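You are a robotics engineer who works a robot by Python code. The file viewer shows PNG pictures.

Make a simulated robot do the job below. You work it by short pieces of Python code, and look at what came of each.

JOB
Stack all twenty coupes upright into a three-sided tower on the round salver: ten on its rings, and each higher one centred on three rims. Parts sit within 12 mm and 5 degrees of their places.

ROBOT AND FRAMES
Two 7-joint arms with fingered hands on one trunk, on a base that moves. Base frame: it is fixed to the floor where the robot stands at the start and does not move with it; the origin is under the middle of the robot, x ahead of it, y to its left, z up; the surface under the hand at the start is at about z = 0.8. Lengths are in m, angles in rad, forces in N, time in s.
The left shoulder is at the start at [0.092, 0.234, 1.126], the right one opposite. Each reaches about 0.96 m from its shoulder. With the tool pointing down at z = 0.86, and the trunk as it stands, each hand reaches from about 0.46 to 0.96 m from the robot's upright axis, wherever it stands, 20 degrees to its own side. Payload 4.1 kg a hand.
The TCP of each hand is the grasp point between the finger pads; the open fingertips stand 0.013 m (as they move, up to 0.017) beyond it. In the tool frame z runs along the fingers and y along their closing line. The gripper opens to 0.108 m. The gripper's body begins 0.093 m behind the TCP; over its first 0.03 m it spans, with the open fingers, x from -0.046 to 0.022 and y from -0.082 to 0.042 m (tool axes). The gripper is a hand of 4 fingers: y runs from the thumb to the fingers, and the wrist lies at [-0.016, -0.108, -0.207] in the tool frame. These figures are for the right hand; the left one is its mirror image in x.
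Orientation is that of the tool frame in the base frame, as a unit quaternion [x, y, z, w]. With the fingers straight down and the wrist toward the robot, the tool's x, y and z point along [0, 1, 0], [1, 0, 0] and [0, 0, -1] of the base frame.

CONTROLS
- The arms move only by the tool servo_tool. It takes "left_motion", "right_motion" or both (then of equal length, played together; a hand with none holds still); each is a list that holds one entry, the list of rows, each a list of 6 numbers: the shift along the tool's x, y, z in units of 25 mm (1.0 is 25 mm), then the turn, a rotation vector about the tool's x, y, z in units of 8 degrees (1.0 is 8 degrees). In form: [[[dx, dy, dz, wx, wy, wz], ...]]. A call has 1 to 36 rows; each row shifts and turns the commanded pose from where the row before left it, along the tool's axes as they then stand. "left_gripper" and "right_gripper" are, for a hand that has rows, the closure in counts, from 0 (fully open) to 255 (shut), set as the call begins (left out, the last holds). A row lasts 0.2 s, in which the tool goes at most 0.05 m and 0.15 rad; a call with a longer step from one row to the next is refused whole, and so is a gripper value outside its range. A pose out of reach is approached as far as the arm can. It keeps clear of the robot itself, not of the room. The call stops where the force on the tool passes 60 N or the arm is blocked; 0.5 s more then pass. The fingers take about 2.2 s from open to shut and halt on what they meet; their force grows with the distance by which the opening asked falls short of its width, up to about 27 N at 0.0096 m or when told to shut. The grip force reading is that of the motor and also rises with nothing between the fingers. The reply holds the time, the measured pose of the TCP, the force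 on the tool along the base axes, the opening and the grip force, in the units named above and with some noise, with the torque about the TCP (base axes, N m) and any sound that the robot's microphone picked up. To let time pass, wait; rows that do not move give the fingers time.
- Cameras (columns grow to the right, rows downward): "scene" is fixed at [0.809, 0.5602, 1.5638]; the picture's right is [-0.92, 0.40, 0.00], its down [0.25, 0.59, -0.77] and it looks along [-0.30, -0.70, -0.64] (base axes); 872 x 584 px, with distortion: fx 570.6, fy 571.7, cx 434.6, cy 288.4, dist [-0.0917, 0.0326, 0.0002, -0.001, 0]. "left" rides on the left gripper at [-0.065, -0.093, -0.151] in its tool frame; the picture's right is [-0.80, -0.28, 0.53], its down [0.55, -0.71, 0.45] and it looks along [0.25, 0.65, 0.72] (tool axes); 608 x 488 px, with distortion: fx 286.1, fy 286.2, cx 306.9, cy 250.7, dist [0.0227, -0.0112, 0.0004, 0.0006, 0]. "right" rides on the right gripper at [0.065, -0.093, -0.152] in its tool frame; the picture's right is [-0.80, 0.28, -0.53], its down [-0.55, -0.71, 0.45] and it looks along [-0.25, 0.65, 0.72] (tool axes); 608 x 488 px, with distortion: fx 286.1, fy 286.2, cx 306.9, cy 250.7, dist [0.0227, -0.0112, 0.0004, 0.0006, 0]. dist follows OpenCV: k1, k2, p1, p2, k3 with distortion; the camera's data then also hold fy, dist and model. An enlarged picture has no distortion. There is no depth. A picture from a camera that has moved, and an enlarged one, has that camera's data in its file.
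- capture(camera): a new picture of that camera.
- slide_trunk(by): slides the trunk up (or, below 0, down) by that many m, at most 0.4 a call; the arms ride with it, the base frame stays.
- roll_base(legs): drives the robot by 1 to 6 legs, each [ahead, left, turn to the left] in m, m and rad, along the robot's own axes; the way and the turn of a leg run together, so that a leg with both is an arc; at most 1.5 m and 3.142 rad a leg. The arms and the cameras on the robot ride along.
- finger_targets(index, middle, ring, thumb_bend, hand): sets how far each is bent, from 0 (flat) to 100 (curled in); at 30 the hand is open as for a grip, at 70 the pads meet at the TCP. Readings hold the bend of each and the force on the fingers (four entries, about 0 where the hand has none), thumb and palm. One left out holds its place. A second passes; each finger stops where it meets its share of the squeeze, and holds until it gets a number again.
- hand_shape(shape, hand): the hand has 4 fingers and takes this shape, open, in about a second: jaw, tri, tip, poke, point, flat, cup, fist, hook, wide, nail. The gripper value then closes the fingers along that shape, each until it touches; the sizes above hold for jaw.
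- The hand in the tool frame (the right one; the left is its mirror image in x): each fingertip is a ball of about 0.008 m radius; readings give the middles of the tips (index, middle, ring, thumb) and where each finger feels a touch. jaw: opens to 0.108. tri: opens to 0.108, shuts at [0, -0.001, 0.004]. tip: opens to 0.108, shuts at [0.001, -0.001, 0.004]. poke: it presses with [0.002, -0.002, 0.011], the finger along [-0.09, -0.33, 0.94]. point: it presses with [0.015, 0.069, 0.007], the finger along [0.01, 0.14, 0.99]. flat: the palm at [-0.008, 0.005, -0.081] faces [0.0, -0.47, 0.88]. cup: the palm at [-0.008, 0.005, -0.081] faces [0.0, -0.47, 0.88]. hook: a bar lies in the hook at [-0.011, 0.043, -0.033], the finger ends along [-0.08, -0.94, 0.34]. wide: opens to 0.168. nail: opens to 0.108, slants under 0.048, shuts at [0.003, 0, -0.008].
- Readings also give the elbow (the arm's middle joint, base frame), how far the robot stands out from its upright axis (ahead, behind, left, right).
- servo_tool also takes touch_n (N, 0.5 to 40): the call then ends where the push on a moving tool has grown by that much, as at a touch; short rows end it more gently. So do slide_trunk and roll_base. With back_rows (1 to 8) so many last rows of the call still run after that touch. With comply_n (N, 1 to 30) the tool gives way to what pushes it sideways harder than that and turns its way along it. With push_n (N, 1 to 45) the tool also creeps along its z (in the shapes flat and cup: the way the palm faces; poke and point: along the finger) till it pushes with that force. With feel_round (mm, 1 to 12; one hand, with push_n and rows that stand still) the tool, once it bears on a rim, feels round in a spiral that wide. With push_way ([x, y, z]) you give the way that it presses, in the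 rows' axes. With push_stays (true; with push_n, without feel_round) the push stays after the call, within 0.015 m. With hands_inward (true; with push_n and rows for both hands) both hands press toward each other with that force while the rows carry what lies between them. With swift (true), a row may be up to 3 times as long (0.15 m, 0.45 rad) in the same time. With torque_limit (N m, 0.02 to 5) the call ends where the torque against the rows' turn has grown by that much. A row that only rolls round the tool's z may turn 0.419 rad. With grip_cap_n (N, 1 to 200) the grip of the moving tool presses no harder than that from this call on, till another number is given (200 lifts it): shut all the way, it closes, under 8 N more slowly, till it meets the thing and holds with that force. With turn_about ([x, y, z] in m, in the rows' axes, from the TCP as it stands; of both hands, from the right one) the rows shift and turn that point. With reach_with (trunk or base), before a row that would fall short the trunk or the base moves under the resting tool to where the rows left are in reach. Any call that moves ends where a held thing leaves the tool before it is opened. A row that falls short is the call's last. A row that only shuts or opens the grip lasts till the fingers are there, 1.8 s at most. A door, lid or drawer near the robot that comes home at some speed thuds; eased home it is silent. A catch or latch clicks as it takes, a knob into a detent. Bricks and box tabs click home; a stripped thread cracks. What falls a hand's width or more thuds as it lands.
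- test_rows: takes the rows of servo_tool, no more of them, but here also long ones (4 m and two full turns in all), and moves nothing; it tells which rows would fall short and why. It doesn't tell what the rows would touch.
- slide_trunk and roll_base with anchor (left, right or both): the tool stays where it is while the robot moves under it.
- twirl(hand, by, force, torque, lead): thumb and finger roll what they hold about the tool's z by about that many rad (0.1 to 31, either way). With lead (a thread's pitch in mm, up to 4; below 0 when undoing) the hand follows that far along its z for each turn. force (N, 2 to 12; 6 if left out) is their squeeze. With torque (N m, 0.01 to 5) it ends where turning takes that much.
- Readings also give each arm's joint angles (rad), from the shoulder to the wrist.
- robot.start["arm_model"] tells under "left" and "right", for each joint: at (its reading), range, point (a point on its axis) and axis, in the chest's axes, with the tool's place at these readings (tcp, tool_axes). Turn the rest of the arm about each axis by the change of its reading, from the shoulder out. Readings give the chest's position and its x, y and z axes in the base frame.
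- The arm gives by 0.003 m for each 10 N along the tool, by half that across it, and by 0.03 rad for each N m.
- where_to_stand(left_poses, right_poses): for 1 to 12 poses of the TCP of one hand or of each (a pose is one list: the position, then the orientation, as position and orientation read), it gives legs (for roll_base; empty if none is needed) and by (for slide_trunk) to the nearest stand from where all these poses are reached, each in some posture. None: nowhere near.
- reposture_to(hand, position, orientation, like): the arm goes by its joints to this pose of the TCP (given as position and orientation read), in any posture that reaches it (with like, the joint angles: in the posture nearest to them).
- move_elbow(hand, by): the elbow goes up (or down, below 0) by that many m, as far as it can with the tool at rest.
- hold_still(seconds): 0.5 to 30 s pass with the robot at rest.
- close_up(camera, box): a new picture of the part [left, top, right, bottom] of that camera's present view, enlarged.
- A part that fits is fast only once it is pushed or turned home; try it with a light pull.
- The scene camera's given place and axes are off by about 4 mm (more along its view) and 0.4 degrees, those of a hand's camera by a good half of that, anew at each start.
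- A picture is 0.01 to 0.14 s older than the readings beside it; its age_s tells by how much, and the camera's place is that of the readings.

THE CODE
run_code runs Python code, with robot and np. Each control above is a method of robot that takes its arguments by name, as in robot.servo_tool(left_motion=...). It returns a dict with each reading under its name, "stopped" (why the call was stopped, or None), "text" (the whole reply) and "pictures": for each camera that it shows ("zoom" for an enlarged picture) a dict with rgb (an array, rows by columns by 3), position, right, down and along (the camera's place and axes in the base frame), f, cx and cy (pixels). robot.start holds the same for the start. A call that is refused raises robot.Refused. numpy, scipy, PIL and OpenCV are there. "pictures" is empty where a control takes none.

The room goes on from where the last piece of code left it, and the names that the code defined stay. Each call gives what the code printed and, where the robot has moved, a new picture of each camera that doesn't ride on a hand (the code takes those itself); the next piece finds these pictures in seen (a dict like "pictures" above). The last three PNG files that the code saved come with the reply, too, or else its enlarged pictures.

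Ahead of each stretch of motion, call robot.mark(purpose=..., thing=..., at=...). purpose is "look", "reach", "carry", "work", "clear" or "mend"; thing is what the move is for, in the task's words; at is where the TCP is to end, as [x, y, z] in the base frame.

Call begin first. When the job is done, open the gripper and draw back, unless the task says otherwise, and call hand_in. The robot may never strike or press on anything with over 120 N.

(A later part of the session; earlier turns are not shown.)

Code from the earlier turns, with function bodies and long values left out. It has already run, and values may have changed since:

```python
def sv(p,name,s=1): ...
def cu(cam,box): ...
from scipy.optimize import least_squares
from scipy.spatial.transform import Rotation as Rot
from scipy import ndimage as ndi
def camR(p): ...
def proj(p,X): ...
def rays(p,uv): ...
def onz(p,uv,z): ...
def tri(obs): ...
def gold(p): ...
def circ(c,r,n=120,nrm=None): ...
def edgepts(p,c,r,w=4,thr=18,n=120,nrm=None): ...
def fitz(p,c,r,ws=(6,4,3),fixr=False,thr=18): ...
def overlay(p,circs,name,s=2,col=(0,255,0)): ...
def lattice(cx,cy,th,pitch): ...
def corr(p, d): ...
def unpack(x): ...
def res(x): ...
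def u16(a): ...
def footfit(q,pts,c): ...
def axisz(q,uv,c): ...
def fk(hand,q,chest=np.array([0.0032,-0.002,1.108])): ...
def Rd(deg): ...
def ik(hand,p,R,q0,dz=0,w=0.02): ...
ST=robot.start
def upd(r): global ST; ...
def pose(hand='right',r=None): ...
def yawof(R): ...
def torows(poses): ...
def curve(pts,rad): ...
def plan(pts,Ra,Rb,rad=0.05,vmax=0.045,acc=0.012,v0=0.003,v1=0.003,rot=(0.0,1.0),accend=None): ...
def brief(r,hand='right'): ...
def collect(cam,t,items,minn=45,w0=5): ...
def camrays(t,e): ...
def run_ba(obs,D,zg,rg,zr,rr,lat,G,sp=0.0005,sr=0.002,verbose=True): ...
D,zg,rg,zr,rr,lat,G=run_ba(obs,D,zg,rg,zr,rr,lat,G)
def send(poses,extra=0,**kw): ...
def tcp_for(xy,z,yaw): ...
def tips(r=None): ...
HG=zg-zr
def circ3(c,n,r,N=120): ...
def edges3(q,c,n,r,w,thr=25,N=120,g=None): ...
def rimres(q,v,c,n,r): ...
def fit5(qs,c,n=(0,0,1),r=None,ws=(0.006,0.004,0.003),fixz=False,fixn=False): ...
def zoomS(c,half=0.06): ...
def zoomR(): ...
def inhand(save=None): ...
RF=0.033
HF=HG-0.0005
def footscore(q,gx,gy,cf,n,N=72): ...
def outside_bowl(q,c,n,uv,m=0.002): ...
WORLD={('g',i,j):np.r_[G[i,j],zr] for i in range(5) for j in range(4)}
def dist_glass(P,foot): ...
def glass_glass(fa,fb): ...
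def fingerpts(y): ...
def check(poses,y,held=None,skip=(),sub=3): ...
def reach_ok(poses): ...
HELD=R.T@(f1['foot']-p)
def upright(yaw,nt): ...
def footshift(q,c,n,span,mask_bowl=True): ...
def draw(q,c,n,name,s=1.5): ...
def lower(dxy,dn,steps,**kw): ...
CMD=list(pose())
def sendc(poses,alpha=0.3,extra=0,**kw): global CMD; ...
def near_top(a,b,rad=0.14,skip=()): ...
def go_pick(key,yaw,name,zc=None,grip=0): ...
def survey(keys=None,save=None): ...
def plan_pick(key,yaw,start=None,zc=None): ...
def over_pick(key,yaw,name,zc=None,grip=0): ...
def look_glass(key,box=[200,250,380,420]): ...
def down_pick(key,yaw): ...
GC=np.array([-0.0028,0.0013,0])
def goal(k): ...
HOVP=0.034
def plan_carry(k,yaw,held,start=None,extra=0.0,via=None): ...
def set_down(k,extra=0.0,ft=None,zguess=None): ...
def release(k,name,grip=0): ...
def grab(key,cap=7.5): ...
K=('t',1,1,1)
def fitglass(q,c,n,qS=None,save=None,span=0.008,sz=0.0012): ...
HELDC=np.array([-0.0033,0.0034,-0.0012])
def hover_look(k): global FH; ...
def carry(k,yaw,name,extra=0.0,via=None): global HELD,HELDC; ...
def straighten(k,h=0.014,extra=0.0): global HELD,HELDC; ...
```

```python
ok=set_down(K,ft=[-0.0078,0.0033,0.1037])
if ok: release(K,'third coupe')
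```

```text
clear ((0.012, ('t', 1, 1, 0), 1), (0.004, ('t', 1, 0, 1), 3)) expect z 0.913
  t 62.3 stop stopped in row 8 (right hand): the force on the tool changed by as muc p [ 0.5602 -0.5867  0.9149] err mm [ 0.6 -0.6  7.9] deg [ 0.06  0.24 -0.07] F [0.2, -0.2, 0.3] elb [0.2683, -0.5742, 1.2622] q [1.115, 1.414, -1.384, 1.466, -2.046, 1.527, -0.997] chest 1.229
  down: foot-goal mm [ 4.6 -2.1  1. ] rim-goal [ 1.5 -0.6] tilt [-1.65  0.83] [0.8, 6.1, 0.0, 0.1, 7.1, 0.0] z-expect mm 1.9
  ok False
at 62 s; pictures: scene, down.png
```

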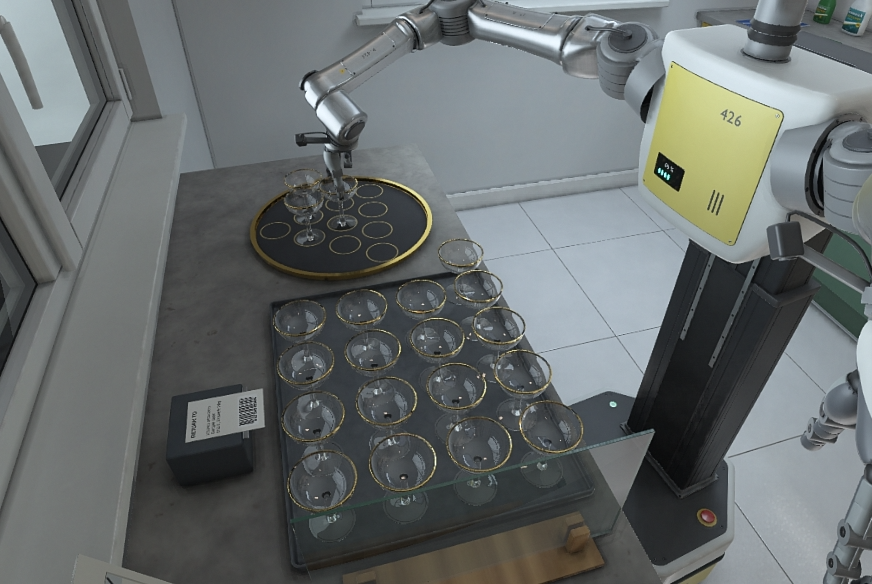

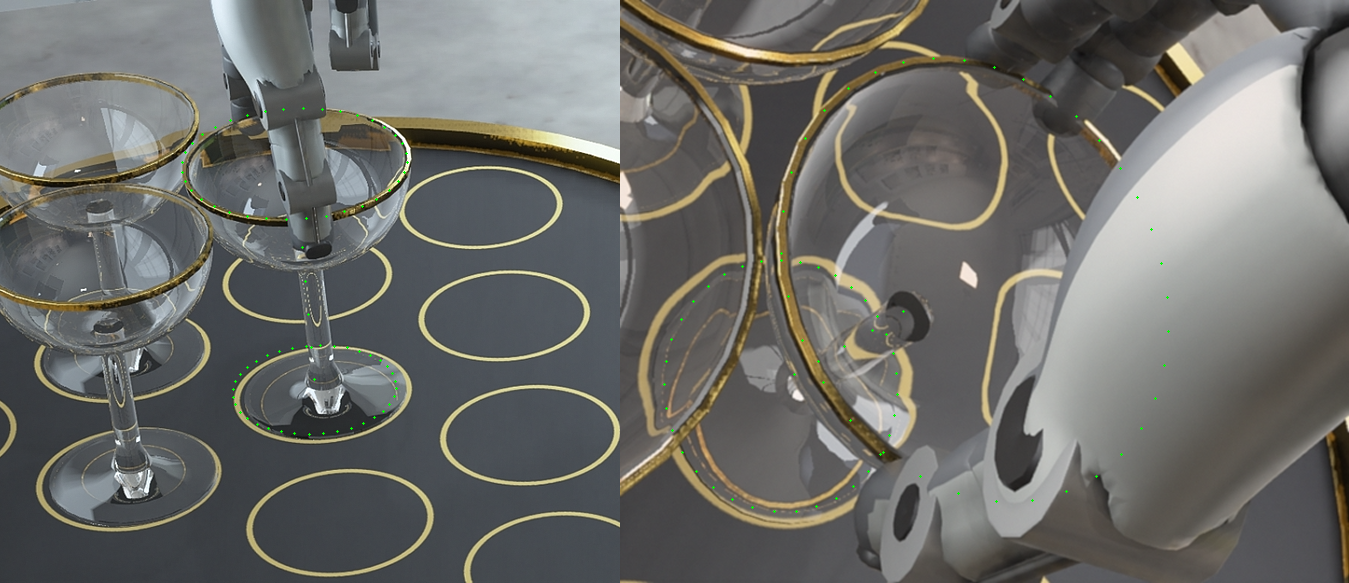

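```python
release(K,'third coupe')
def set_down(k,extra=0.0,ft=None,zguess=None):
    g,out,nb=goal(k); g=g+np.r_[out*extra,0]; p,R=CMD; f=FH
    ft=f['ft'].copy() if ft is None else np.array(ft)
    n=R@f['nt']; dn=np.cross(n,[0,0,1.])*0.8
    if np.linalg.norm(dn)<np.radians(0.25): dn*=0
    Rt=Rot.from_rotvec(dn).as_matrix()@R
    ftz=0.5*(ft[2]+HELD[2]); tgt=g-Rt@np.r_[ft[:2],ftz]+[0,0,0.0008]
    if zguess: tgt[2]=zguess
    z1=tgt[2]+0.0025; n1=max(1,int(np.ceil((p[2]-z1)/0.005))); pl=[(p,R)]
    for i in range(1,n1+1):
        u=min(1,i/max(1,n1-1)); pl.append((np.r_[p[:2]+(tgt-p)[:2]*u,p[2]+(z1-p[2])*i/n1],Rot.from_rotvec(dn*min(1,i/min(3,n1))).as_matrix()@R))
    for i in range(1,10): pl.append((np.r_[tgt[:2],z1-0.001*i],Rt))
    print('  clear',check(pl[:n1+2],0.05,np.r_[ft[:2],ftz],sub=1),'expect z',round(tgt[2],4))
    r=sendc(pl,touch_n=2)
    p,R=pose(); q=zoomR(); f=fit5([q],np.r_[(p+R@f['ct'])[:2],g[2]+HG],fixz=True,fixn=True,ws=(0.004,0.003,0.0025))
    print('  down: rim-goal mm',((f['c']-g)[:2]*1000).round(1),f['N'],f['inl'],r['right_finger forces'],'z-expect mm',round((p[2]-tgt[2])*1000,1))
    qS=zoomS(f['c']-[0,0,0.06],0.1); a=draw(qS,f['c'],f['n'],None,1.0); b=draw(q,f['c'],f['n'],None,583/486)
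    sv(np.concatenate([a[:583,130:750],b[:583]],1),'down.png')
    ok=bool(r['stopped']) and 'as was asked' in r['stopped'] and abs(p[2]-tgt[2])<0.003 and np.linalg.norm((f['c']-g)[:2])<0.004
    print('  ok',ok); return ok
def pick(key,yaw,name,zc=None,grip=0):
    over_pick(key,yaw,name,zc=zc,grip=grip); t=down_pick(key,yaw)
    assert np.abs(t[:2]-GC[:2]).max()<0.0035
    grab(key)
pick(('g',4,3),-58,'fourth coupe'); survey(); sv(zoomR(),'b.png')
```

```text
released t 63.8 0.1045 [0.0, 0.0, 0.0, 0.0, 0.1, 0.0] hand cam-goal [1.8 0.5 2.8] scene-goal [ 0.7 -0.4] in tool [-0.0027  0.0031 -0.0021] nb dist [0.091, 0.0914]
pick ('g', 4, 3) rows 18 transit (0.0444, ('t', 1, 1, 1), 0)
  t 68.5 stop  p [ 0.4119 -0.2374  0.9449] err mm [ 0.5  0.5 -2.6] deg [ 0.03 -0.11 -0.09] F [0.5, -0.6, -0.1] elb [0.4091, -0.4409, 1.3096] q [1.574, 0.97, -1.761, 2.368, -1.997, 1.742, -0.372] chest 1.231
  seen vs map mm [ 0.6 -0.8  1.1] [81] 77
  t 70.6 stop  p [ 0.41   -0.2376  0.9122] err mm [-1.7  0.7  0.7] deg [ 0.03 -0.11 -0.09] F [0.2, -0.4, 0.6] elb [0.4193, -0.4342, 1.2841] q [1.504, 0.93, -1.796, 2.337, -2.079, 1.731, -0.346] chest 1.231
  glass in tool [-0.0014  0.0045 -0.0015] tilt [-0.07  0.26] vs map [ 1.5 -1.7 -0.5] 1.34 67 clear (0.0208, ('g', 3, 3), 6)
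  grab t 72.9 0.0862 [0.1, 5.2, 0.0, 0.0, 5.4, 0.0] [[0.0091, 0.0537, 0.0058], [-0.0092, 0.0508, 0.0035], [-0.0268, -0.0046, -0.0699], [-0.0044, -0.045, 0.0032]]
('t', 1, 0, 1) (array([ 0.6428, -0.5614,  0.9142]), array([-0.3,  0.4]), [89], 44)
('t', 1, 1, 0) (array([ 0.6249, -0.6505,  0.9142]), array([0.6, 0.4]), [91], 27)
('t', 1, 1, 1) (array([ 0.5559, -0.5902,  0.9142]), array([-0.6, -0.5]), [70], 59)
at 73 s; pictures: scene, b.png
```

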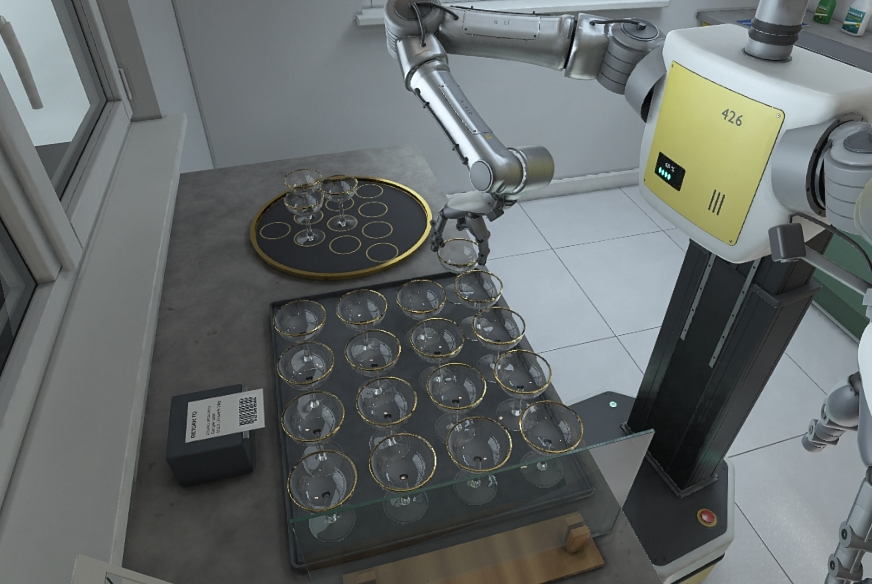

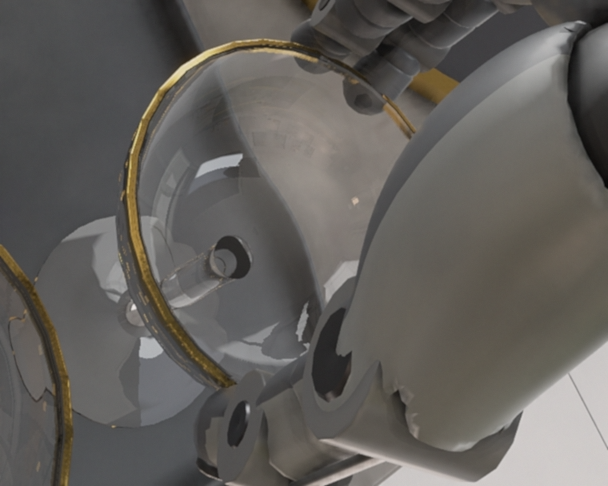

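```python
print(ST['right_bend'])
r=upd(robot.finger_targets(index=40,hand='right')); print(r['time'],r['right_bend'],r.get('right_finger forces'),r.get('right_gripper_force'),r.get('right_opening'),r.get('right_fingertips'),r.get('right_touch'))
p,R=pose(); f=fitglass(zoomR(),np.r_[(p+R@GC)[:2],zg],[0,0,1],save='b.png'); print(f,R.T@(f['c']-p),R.T@(f['foot']-p))
```

```text
[35.0, 38.0, 100.0, 41.0]
73.9 [35.0, 38.0, 100.0, 41.0] [0.0, 5.4, 0.0, 0.0, 5.3, 0.0] 5.8 0.0856 [[0.0089, 0.0547, 0.0051], [-0.0092, 0.0508, 0.0035], [-0.0278, -0.0046, -0.0712], [-0.0044, -0.045, 0.0032]] [None, [-0.0107, 0.0461, 0.0032], None, [-0.0039, -0.039, -0.0013]]
{'c': array([ 0.4127, -0.2438,  0.9138]), 'n': array([0.0006, 0.0037, 1.    ]), 'foot': array([ 0.4127, -0.2442,  0.8087]), 'score': 1.4, 'nR': 58, 'rimmed': 7e-05, 'tilt': array([0.03, 0.21]), 'tilt_rim': array([-0.03, -0.06])} [-0.0009  0.0067 -0.0017] [-0.0013  0.0067  0.1034]
at 74 s; pictures: scene, b.png
```

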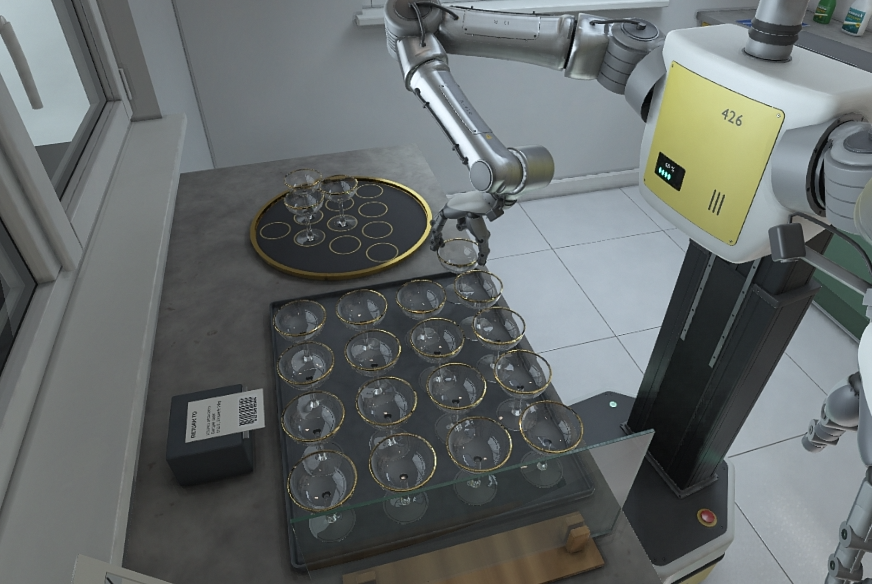

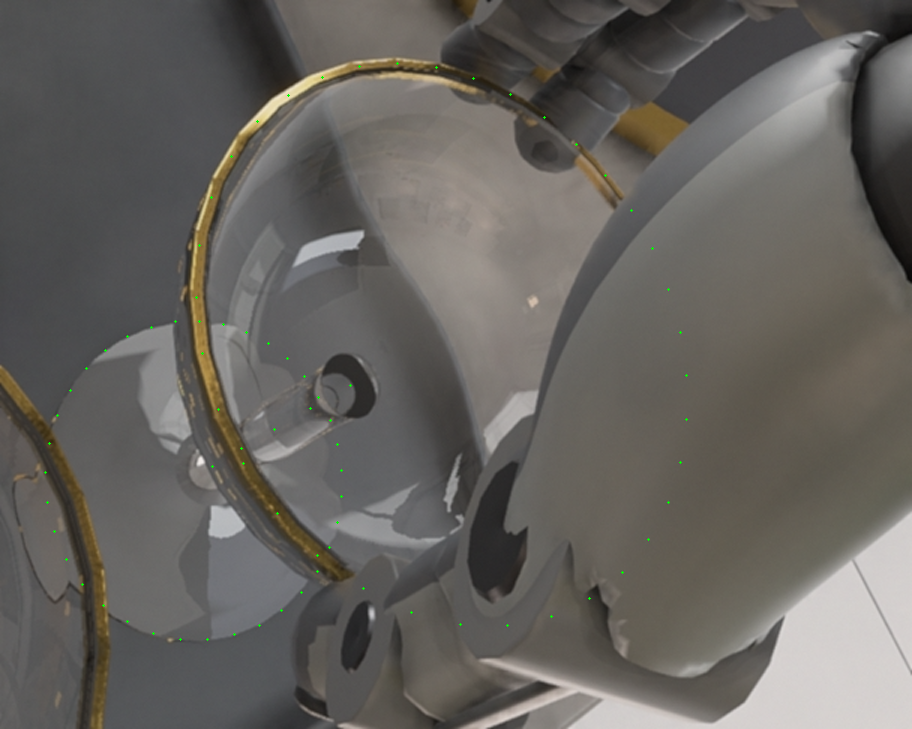

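```python
r=upd(robot.servo_tool(right_motion=[[[0.]*6]*2],right_gripper=255,grip_cap_n=11)); print(r['time'],r['right_bend'],r.get('right_finger forces'),r.get('right_gripper_force'),r.get('right_opening'),r.get('right_fingertips'),r.get('right_touch'))
p,R=pose(); f=fitglass(zoomR(),np.r_[(p+R@GC)[:2],zg],[0,0,1],save='b.png'); print(f,R.T@(f['c']-p),R.T@(f['foot']-p))
```

```text
74.8 [38.0, 37.0, 96.0, 41.0] [1.5, 1.8, 0.1, 0.1, 3.3, 0.0] 11.2 0.0832 [[0.009, 0.0519, 0.0036], [-0.0089, 0.0518, 0.0043], [-0.0273, -0.0068, -0.0611], [-0.0052, -0.0461, 0.002]] [[0.0087, 0.0453, -0.0013], [-0.0101, 0.0461, 0.0027], None, [-0.0037, -0.038, -0.0011]]
{'c': array([ 0.4124, -0.2432,  0.9137]), 'n': array([-0.0012,  0.0053,  1.    ]), 'foot': array([ 0.4125, -0.2438,  0.8086]), 'score': 1.32, 'nR': 59, 'rimmed': 8e-05, 'tilt': array([-0.07,  0.3 ]), 'tilt_rim': array([-0.01, -0.02])} [-0.0009  0.0059 -0.0016] [-0.0012  0.0062  0.1035]
at 75 s; pictures: scene, b.png
```

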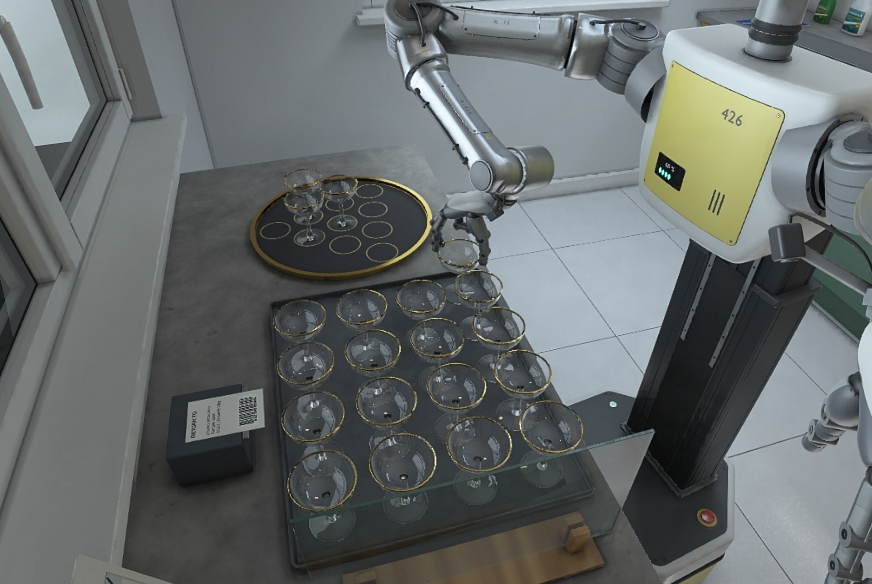

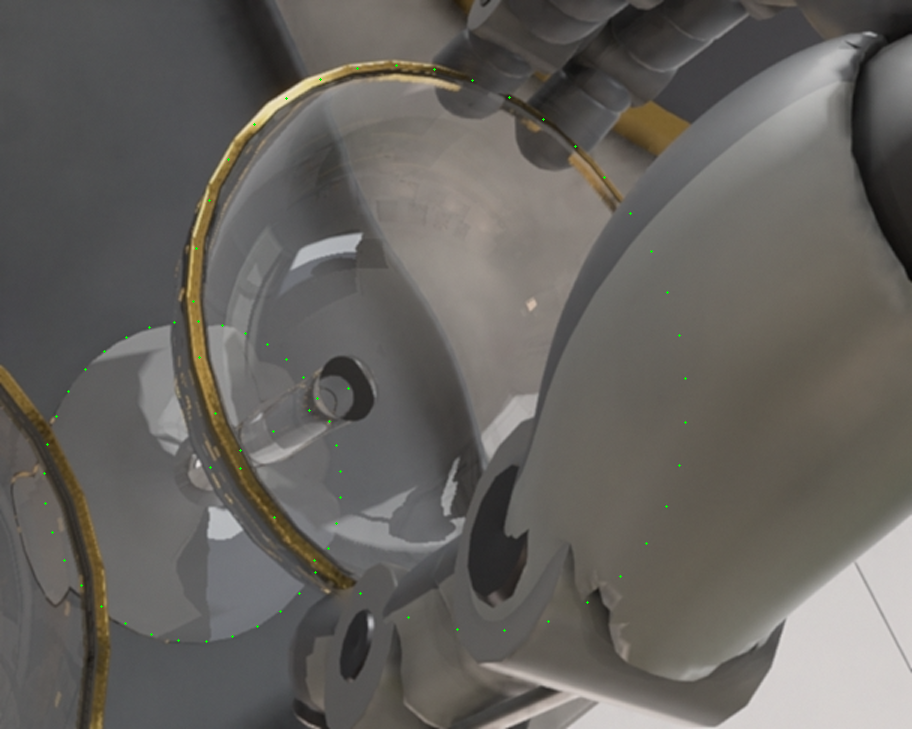

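```python
WORLD['t',1,1,1][:2]=[0.5562,-0.5900]
GC0=GC.copy()
def carry(k,yaw,name,extra=0.0,via=None):
    global HELD,HELDC
    p,R=pose(); tp=np.array(ST['right_fingertips']); yc=(0.5*(tp[0,1]+tp[1,1])+tp[3,1])/2+0.0015
    f=fitglass(zoomR(),np.r_[(p+R@np.array([-0.0028,yc,0]))[:2],zg],[0,0,1],span=0.004); HELD=R.T@(f['foot']-p); HELDC=R.T@(f['c']-p); print('  held',HELD,'tilt',f['tilt'])
    assert np.linalg.norm(HELD-[-0.003,0.002,0.103])<0.007
    pl,info=plan_carry(k,yaw,HELD,extra=extra,via=via); print('carry',k,'rows',len(pl)-1,info)
    if min(ST['right_finger forces'][4],sum(ST['right_finger forces'][:2]))<4: pl=[pl[0]]*2+pl
    assert len(pl)<=37 and reach_ok(pl)
    robot.mark(purpose='carry',thing=name,at=(pl[-1][0]-[0,0,HOVP]).tolist())
    r=sendc(pl); assert not r['stopped']
    return hover_look(k)
K=('t',1,2,0); f=carry(K,-47,'fourth coupe',via=(0.42,-0.64))
```

```text
held [-0.0012  0.0062  0.1035] tilt [-0.07  0.3 ]
carry ('t', 1, 2, 0) rows 22 ((0.0539, ('g', 3, 3), 0), (0.0428, ('t', 1, 1, 1), 14), np.float64(0.972), np.float64(0.04000000000000005))
  t 80.8 stop  p [ 0.5304 -0.6778  0.9466] err mm [-1.2 -0.7 -0. ] deg [-0.13 -0.3  -0.08] F [0.3, 0.0, -1.0] elb [0.1676, -0.599, 1.3413] q [1.466, 1.742, -1.981, 1.504, -1.901, 0.661, -1.958] chest 1.233
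  hover: rim in tool [ 0.0004  0.0051 -0.0015] foot in tool [-0.001   0.0041  0.1036] tilt [0.6  0.22] [-0.49 -0.09] score 1.36 0.0001 foot-goal mm [-3.8 -1.5 33.9] [4.8, 4.9, 0.1, 0.0, 9.4, 0.0]
at 81 s; pictures: scene, hover.png
```

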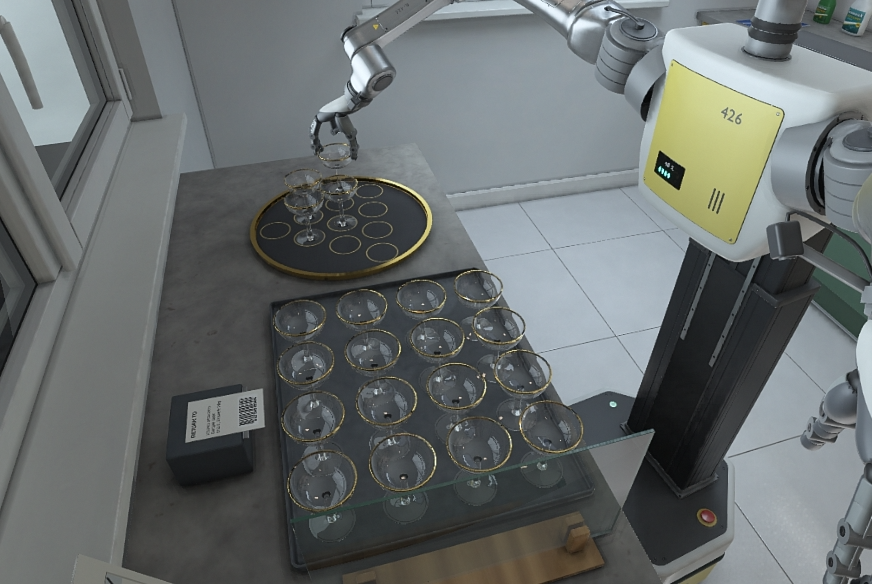

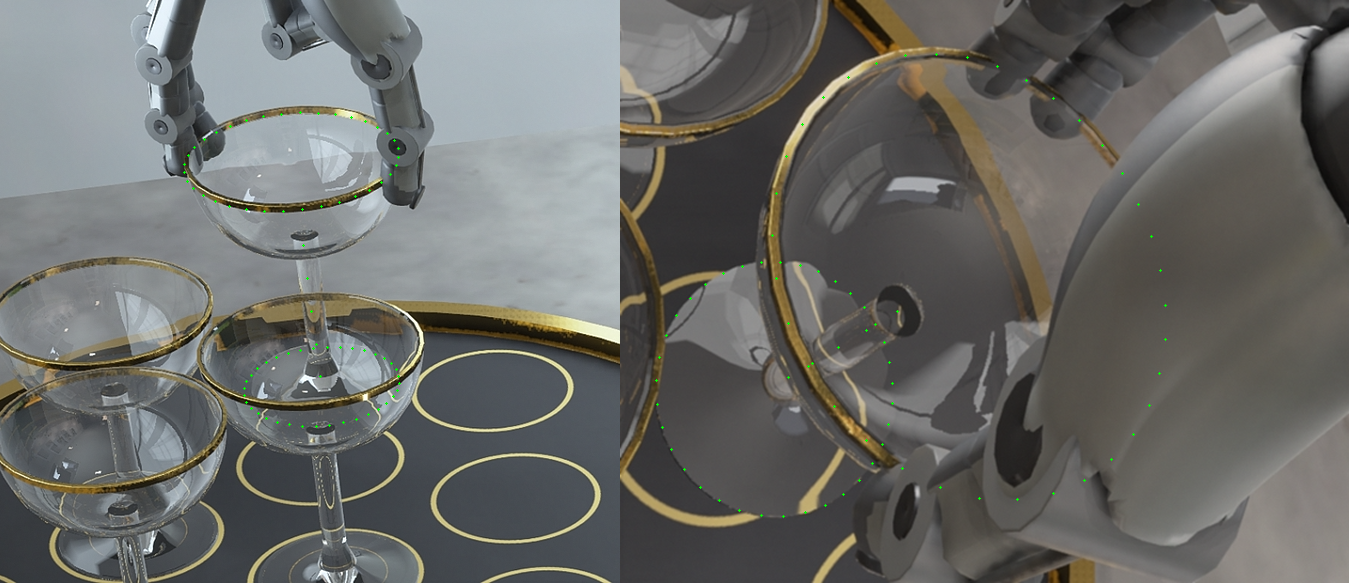

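```python
GC=np.array([-0.003,0.0,0])
def grab(key,cap=7):
    r=upd(robot.servo_tool(right_motion=[[[0.]*6]*3],right_gripper=255,grip_cap_n=cap))
    print('  grab t',r['time'],r['right_opening'],r['right_finger forces'],r['right_fingertips'])
    assert 0.075<r['right_opening']<0.092
    del WORLD[key]
ok=set_down(K)
if ok:
    release(K,'fourth coupe')
    pick(('g',3,0),-50,'fifth coupe'); survey(); sv(zoomR(),'b.png')
```

```text
clear ((0.0215, ('t', 1, 1, 0), 5), (0.004, ('t', 1, 1, 0), 7)) expect z 0.9134
  t 84.1 stop stopped in row 14 (right hand): the force on the tool changed by as mu p [ 0.5351 -0.6777  0.9127] err mm [ 1.7 -1.   5.8] deg [ 0.01 -0.09  0.09] F [-0.3, 0.7, -0.8] elb [0.1845, -0.5979, 1.3309] q [1.395, 1.686, -1.986, 1.477, -1.955, 0.592, -1.862] chest 1.233
  down: rim-goal mm [1.6 0.4] [52] 45 [4.7, 4.7, 0.0, 0.0, 9.2, 0.0] z-expect mm -0.7
  ok True
  released t 85.6 0.1055 [0.0, 0.0, 0.0, 0.0, 0.0, 0.1] hand cam-goal [-1.7  1.7  3.2] scene-goal [-1.1  1. ] in tool [-0.0003  0.0019 -0.0056] nb dist [0.0931, 0.0913]
pick ('g', 3, 0) rows 21 transit (0.0465, ('t', 1, 1, 0), 0)
  t 90.8 stop  p [ 0.7408 -0.1769  0.9459] err mm [ 0.   0.4 -1.6] deg [-0.04  0.11  0.35] F [-0.2, -0.4, -0.2] elb [0.4581, -0.3345, 1.2968] q [1.625, 0.674, -1.749, 1.227, -1.922, 1.342, -1.286] chest 1.2292
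  seen vs map mm [ 1.8 -1.1 -0.3] [78] 78
  t 92.9 stop  p [ 0.7399 -0.1772  0.9112] err mm [-1.8  0.6 -0.3] deg [-0.08  0.22 -0.01] F [-0.1, 0.3, 0.5] elb [0.4632, -0.3293, 1.2808] q [1.578, 0.639, -1.763, 1.189, -1.95, 1.312, -1.262] chest 1.2292
  glass in tool [-0.0026  0.001  -0.0023] tilt [-0.19 -0.04] vs map [ 0.1 -0.4 -0.7] 1.6 57 clear (0.0179, ('g', 3, 1), 6)
  grab t 95.0 0.0873 [0.0, 4.8, 0.0, 0.0, 4.8, 0.0] [[0.0095, 0.0542, 0.0056], [-0.01, 0.0485, 0.0039], [-0.0265, -0.006, -0.0676], [-0.0054, -0.047, 0.0033]]
('t', 1, 0, 1) None
('t', 1, 1, 0) None
('t', 1, 1, 1) (array([ 0.556 , -0.59  ,  0.9142]), array([-0.2, -0. ]), [39], 22)
('t', 1, 2, 0) (array([ 0.5352, -0.681 ,  0.9142]), array([-0.3, -2.1]), [28], 21)
at 95 s; pictures: scene, down.png, b.png
```

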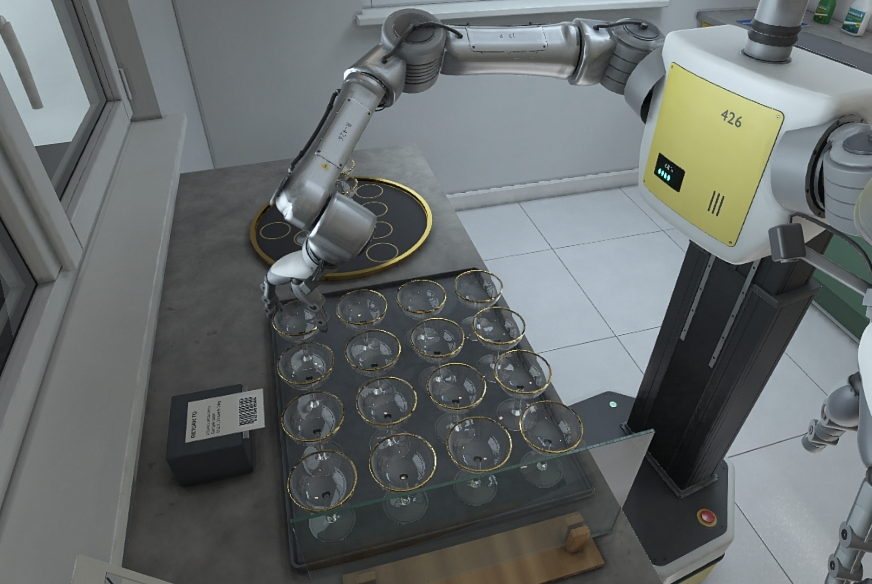

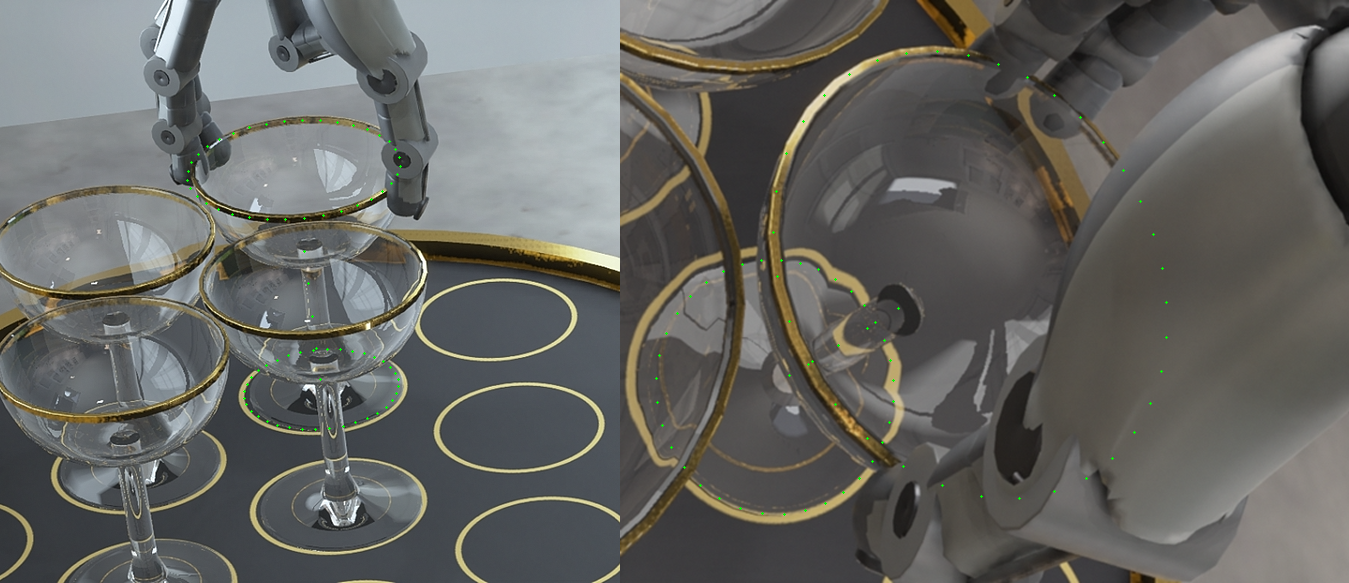

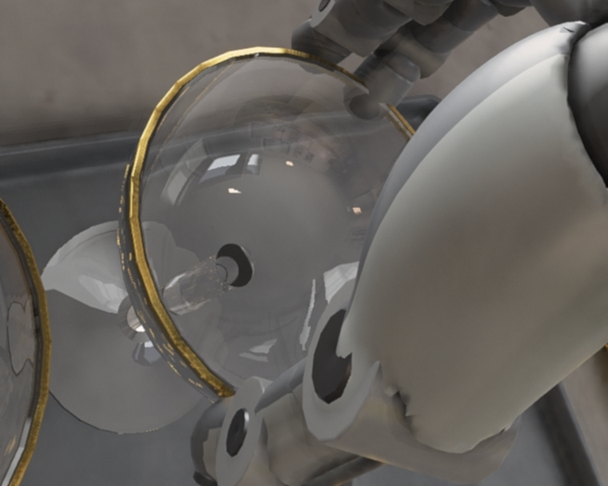

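```python
def fing(r): print('  ',r['time'],r['right_bend'],r.get('right_finger forces'),r.get('right_gripper_force'),r.get('right_opening'),r.get('right_fingertips'))
r=upd(robot.servo_tool(right_motion=[[[0.]*6]],right_gripper=254,grip_cap_n=10)); fing(r)
```

```text
95.7 [34.0, 39.0, 100.0, 41.0] [1.5, 7.2, 0.0, 0.0, 8.3, 0.0] 10.4 0.0873 [[0.009, 0.0526, 0.0064], [-0.01, 0.0485, 0.0039], [-0.0268, -0.005, -0.0705], [-0.0049, -0.0466, 0.0028]]
at 96 s; pictures: scene
```

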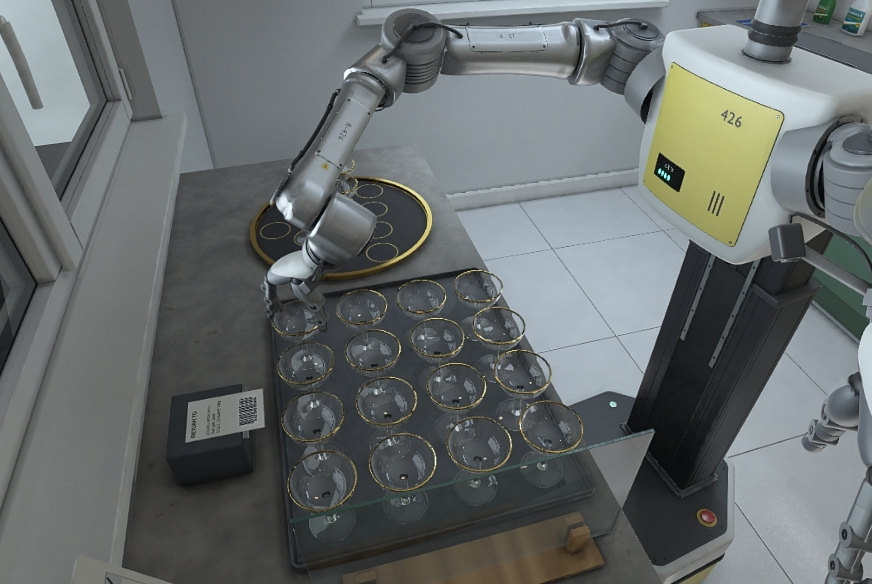

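```python
WORLD['t',1,2,0][:2]=[0.5362,-0.6797]
K=('t',1,0,0); f=carry(K,-92,'fifth coupe',via=(0.768,-0.56))
```

```text
held [-0.0015  0.0019  0.1022] tilt [ 0.32 -0.34]
carry ('t', 1, 0, 0) rows 20 ((0.042, ('g', 3, 1), 0), (0.0394, ('t', 1, 0, 1), 13), np.float64(0.971), np.float64(0.03999999999999994))
  t 100.3 stop  p [ 0.72   -0.6227  0.9454] err mm [ 1.9 -1.3  0.1] deg [ 0.    0.23 -0.18] F [0.1, 0.1, -1.0] elb [0.3904, -0.4775, 1.2543] q [1.381, 1.035, -1.726, 0.63, -1.785, 1.292, -1.552] chest 1.2282
  hover: rim in tool [-0.0024  0.0026 -0.0026] foot in tool [-0.0084  0.0015  0.1024] tilt [ 3.48 -0.69] [ 0.88 -0.49] score 1.36 0.0001 foot-goal mm [-2.4 -1.3 34. ] [2.9, 6.7, 0.1, 0.0, 8.8, 0.1]
at 100 s; pictures: scene, hover.png
```

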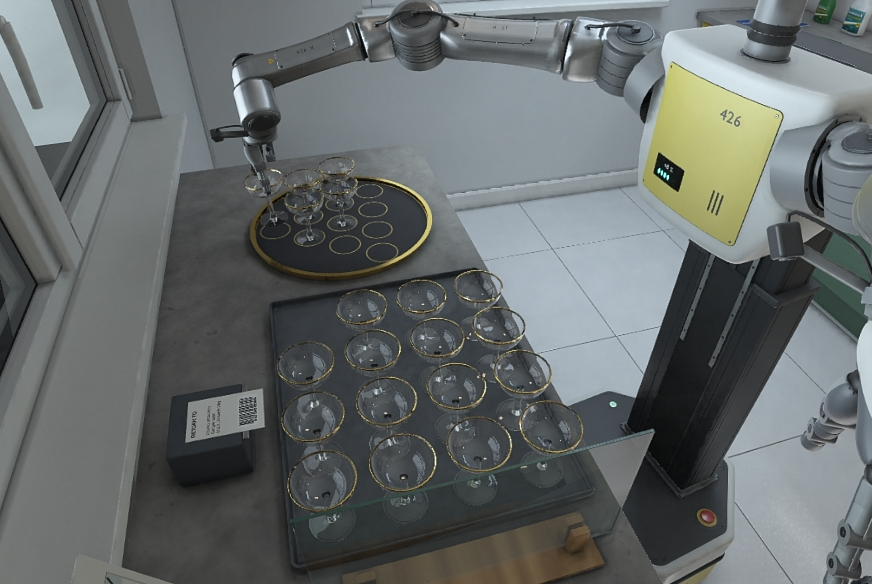

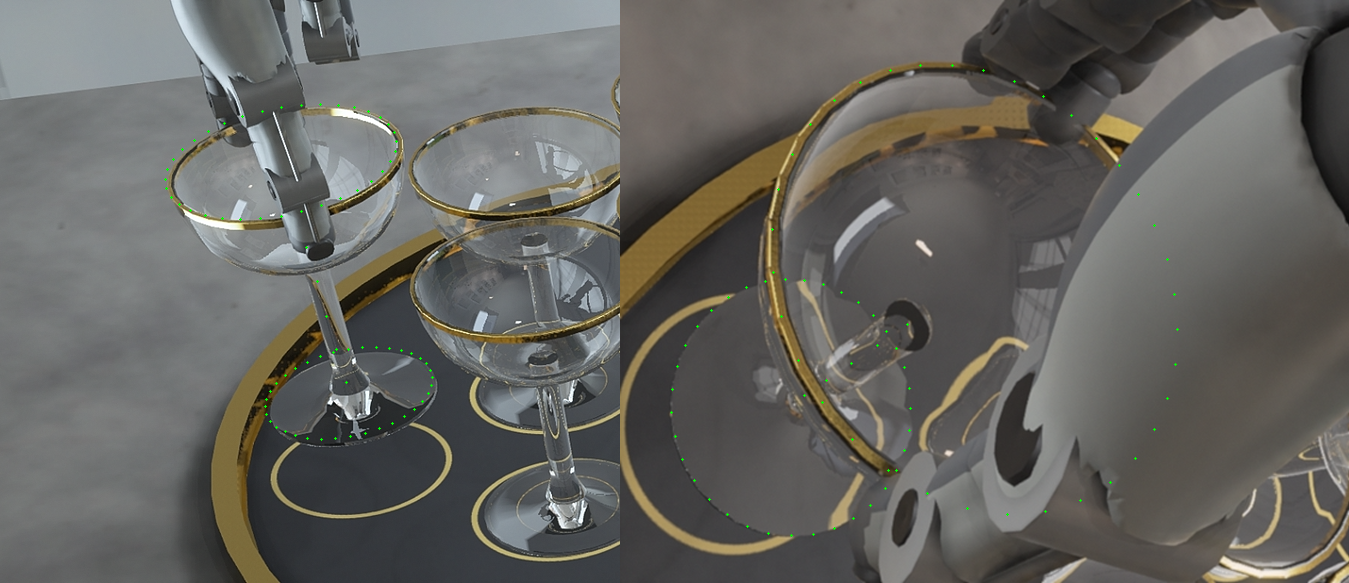

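```python
def hover_look(k):
    global FH
    p,R=pose(); q=zoomR(); c=p+R@HELDC; qS=zoomS(c-[0,0,0.06],0.1); f=fitglass(q,c,-R[:,2],qS=qS,span=0.010); g,out,nb=goal(k)
    f['ct']=R.T@(f['c']-p); f['ft']=R.T@(f['foot']-p); f['nt']=R.T@f['n']; FH=f
    print('  hover: rim in tool',f['ct'],'foot in tool',f['ft'],'tilt',f['tilt'],f['tilt_rim'],'score',f['score'],f['rimmed'],'foot-goal mm',((f['foot']-g)*1000).round(1),ST['right_finger forces'])
    a=draw(qS,f['c'],f['n'],None,1.0); b=draw(q,f['c'],f['n'],None,583/486)
    sv(np.concatenate([a[:583,130:750],b[:583]],1),'hover.png')
    return f
f=hover_look(K); f=straighten(K)
if np.abs(f['tilt']).max()<1.5 and f['score']>0.7:
    ok=set_down(K)
    if ok: release(K,'fifth coupe')
```

```text
hover: rim in tool [-0.0025  0.0031 -0.0015] foot in tool [-0.0085  0.0018  0.1034] tilt [ 3.5  -0.79] [ 0.89 -0.49] score 1.38 0.00011 foot-goal mm [-2.6 -1.6 33. ] [2.9, 6.7, 0.1, 0.0, 8.8, 0.1]
  t 102.3 stop  p [ 0.7168 -0.6197  0.9254] err mm [-0.9  0.3 -1.4] deg [ 0.03 -0.27 -0.12] F [0.3, -0.8, -0.7] elb [0.3812, -0.4879, 1.2542] q [1.361, 1.07, -1.737, 0.733, -1.817, 1.229, -1.428] chest 1.2282
  hover: rim in tool [-0.0015  0.0032 -0.0013] foot in tool [-0.0052  0.0012  0.1038] tilt [-1.57 -0.4 ] [-3.28  0.76] score 1.34 0.00016 foot-goal mm [ 4.4  0.6 12.5] [0.6, 7.4, 0.1, 0.0, 7.9, 0.0]
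at 102 s; pictures: scene, hover.png
```

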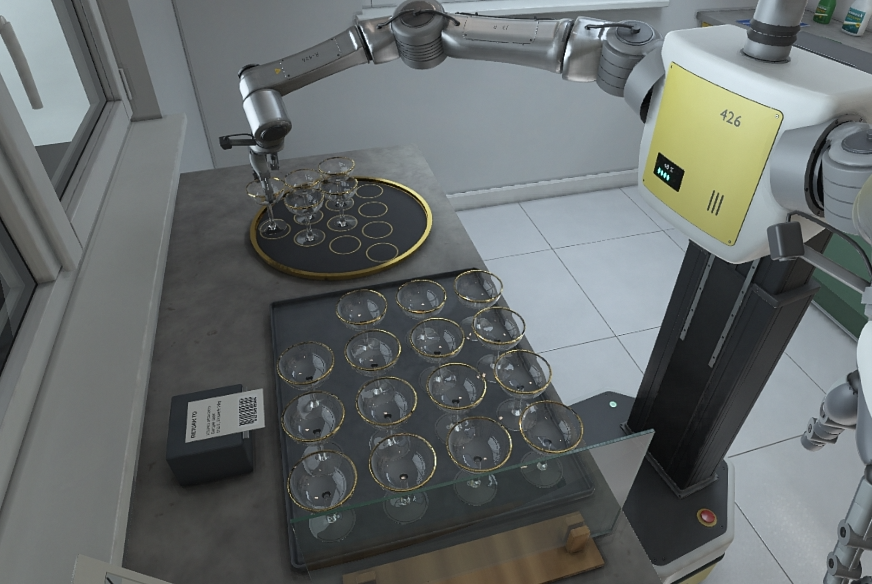

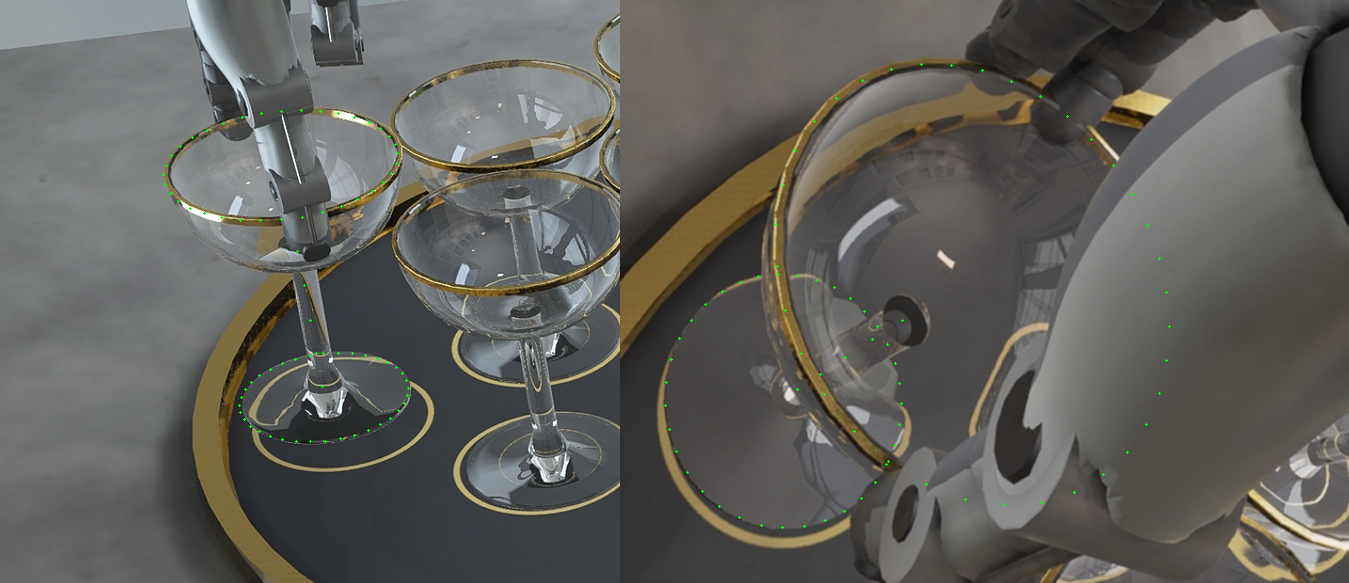

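```python
ok=set_down(K,extra=0.001); fing(ST)
```

```text
clear ((0.0167, ('t', 1, 0, 1), 1), (0.0057, ('t', 1, 0, 1), 3)) expect z 0.9135
  t 104.6 stop stopped in row 9 (right hand): the force on the tool changed by as muc p [ 0.7158 -0.619   0.9112] err mm [0.1 0.9 4.2] deg [-0.11 -0.02  0.01] F [-0.3, 0.1, 0.3] elb [0.3879, -0.4797, 1.2442] q [1.342, 1.04, -1.738, 0.696, -1.817, 1.227, -1.442] chest 1.2282
  down: rim-goal mm [-0.3 -0.4] [47] 44 [0.7, 7.2, 0.0, 0.0, 7.4, 0.0] z-expect mm -2.3
  ok True
   104.6 [36.0, 40.0, 100.0, 42.0] [0.7, 7.2, 0.0, 0.0, 7.4, 0.0] 10.0 0.0838 [[0.0079, 0.052, 0.006], [-0.0103, 0.0483, 0.0043], [-0.0261, -0.0036, -0.0713], [-0.0049, -0.0466, 0.0028]]
at 105 s; pictures: scene, down.png
```

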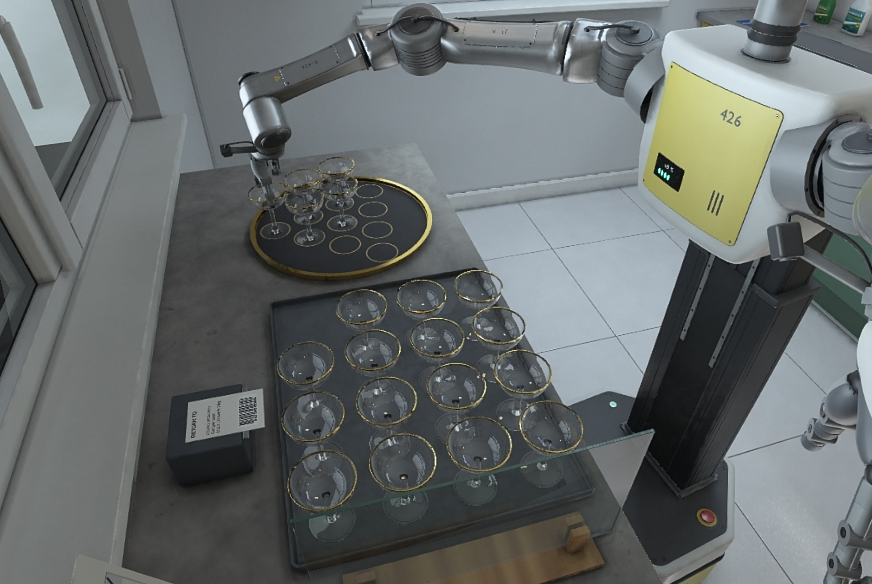

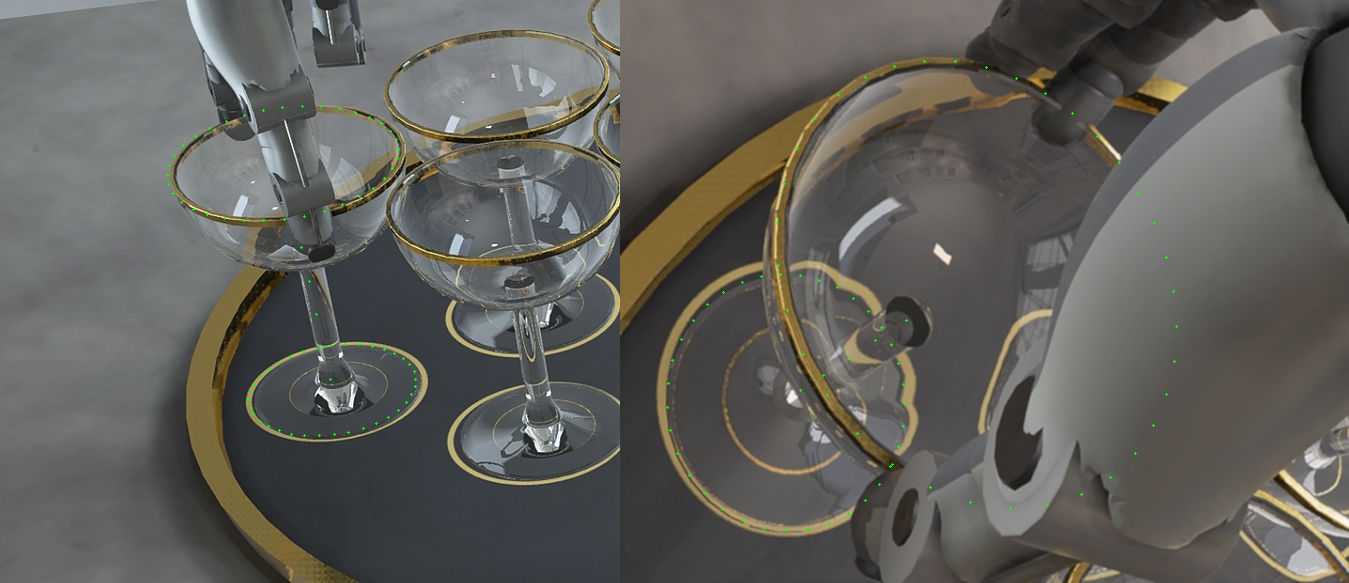

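```python
release(K,'fifth coupe')
def try_seq(seq):
    poses=[tuple(CMD)]
    for p,yaw in seq:
        p0,R0_=poses[-1]; p=np.array(p,float); rv=Rot.from_matrix(R0_.T@Rd(yaw)).as_rotvec()
        n=max(1,int(np.ceil(max(np.linalg.norm(p-p0)/0.1,np.linalg.norm(rv)/0.4))))
        for i in range(1,n+1): poses.append((p0+(p-p0)*i/n,R0_@Rot.from_rotvec(rv*i/n).as_matrix()))
    t=robot.test_rows(right_motion=[torows(poses)])['text'].split('\n')[0]; return len(poses)-1,t
g=goal(('t',1,0,2))[0]; print(g)
for py,ty in ((-45,5),(-45,10),(-45,18),(30,15),(-65,-150),(-65,-160)):
    print(py,ty,try_seq([([0.715,-0.62,0.97],-92),(np.r_[G[3,1],0.97],py),(np.r_[G[3,1],0.912],py),(np.r_[G[3,1],0.99],py),(np.r_[g[:2],0.97],ty),(np.r_[g[:2],0.91],ty)]))
```

```text
released t 106.1 0.1044 [0.0, 0.0, 0.0, 0.0, 0.0, 0.1] hand cam-goal [ 0.6 -0.4 -0.3] scene-goal [-1.1  1. ] in tool [-0.0015  0.0042 -0.0028] nb dist [0.0927, 0.0935]
[ 0.5758 -0.4988  0.8091]
-45 5 (13, 'every row is in reach')
-45 10 (13, 'right hand would fall short: row 12, 13 (row 12: joint 7 at its end (1 is at the shoulder); short by 0.019 m and 0.052 rad; another posture of the arm reaches the last pose; with reach_with the robot looks for a place from which the rows are in reach)')
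-45 18 (13, 'right hand would fall short: row 12, 13 (row 12: joint 7 at its end (1 is at the shoulder); short by 0.044 m and 0.14 rad; another posture of the arm reaches the last pose; with reach_with the robot looks for a place from which the rows are in reach)')
30 15 (14, 'right hand would fall short: row 12, 13, 14 (row 12: joint 7 at its end (1 is at the shoulder); short by 0.034 m and 0.017 rad; another posture of the arm reaches the last pose; with reach_with the robot looks for a place from which the rows are in reach)')
-65 -150 (13, 'every row is in reach')
-65 -160 (14, 'every row is in reach')
at 106 s; pictures: scene, 235_zoom.png, 236_zoom.png
```

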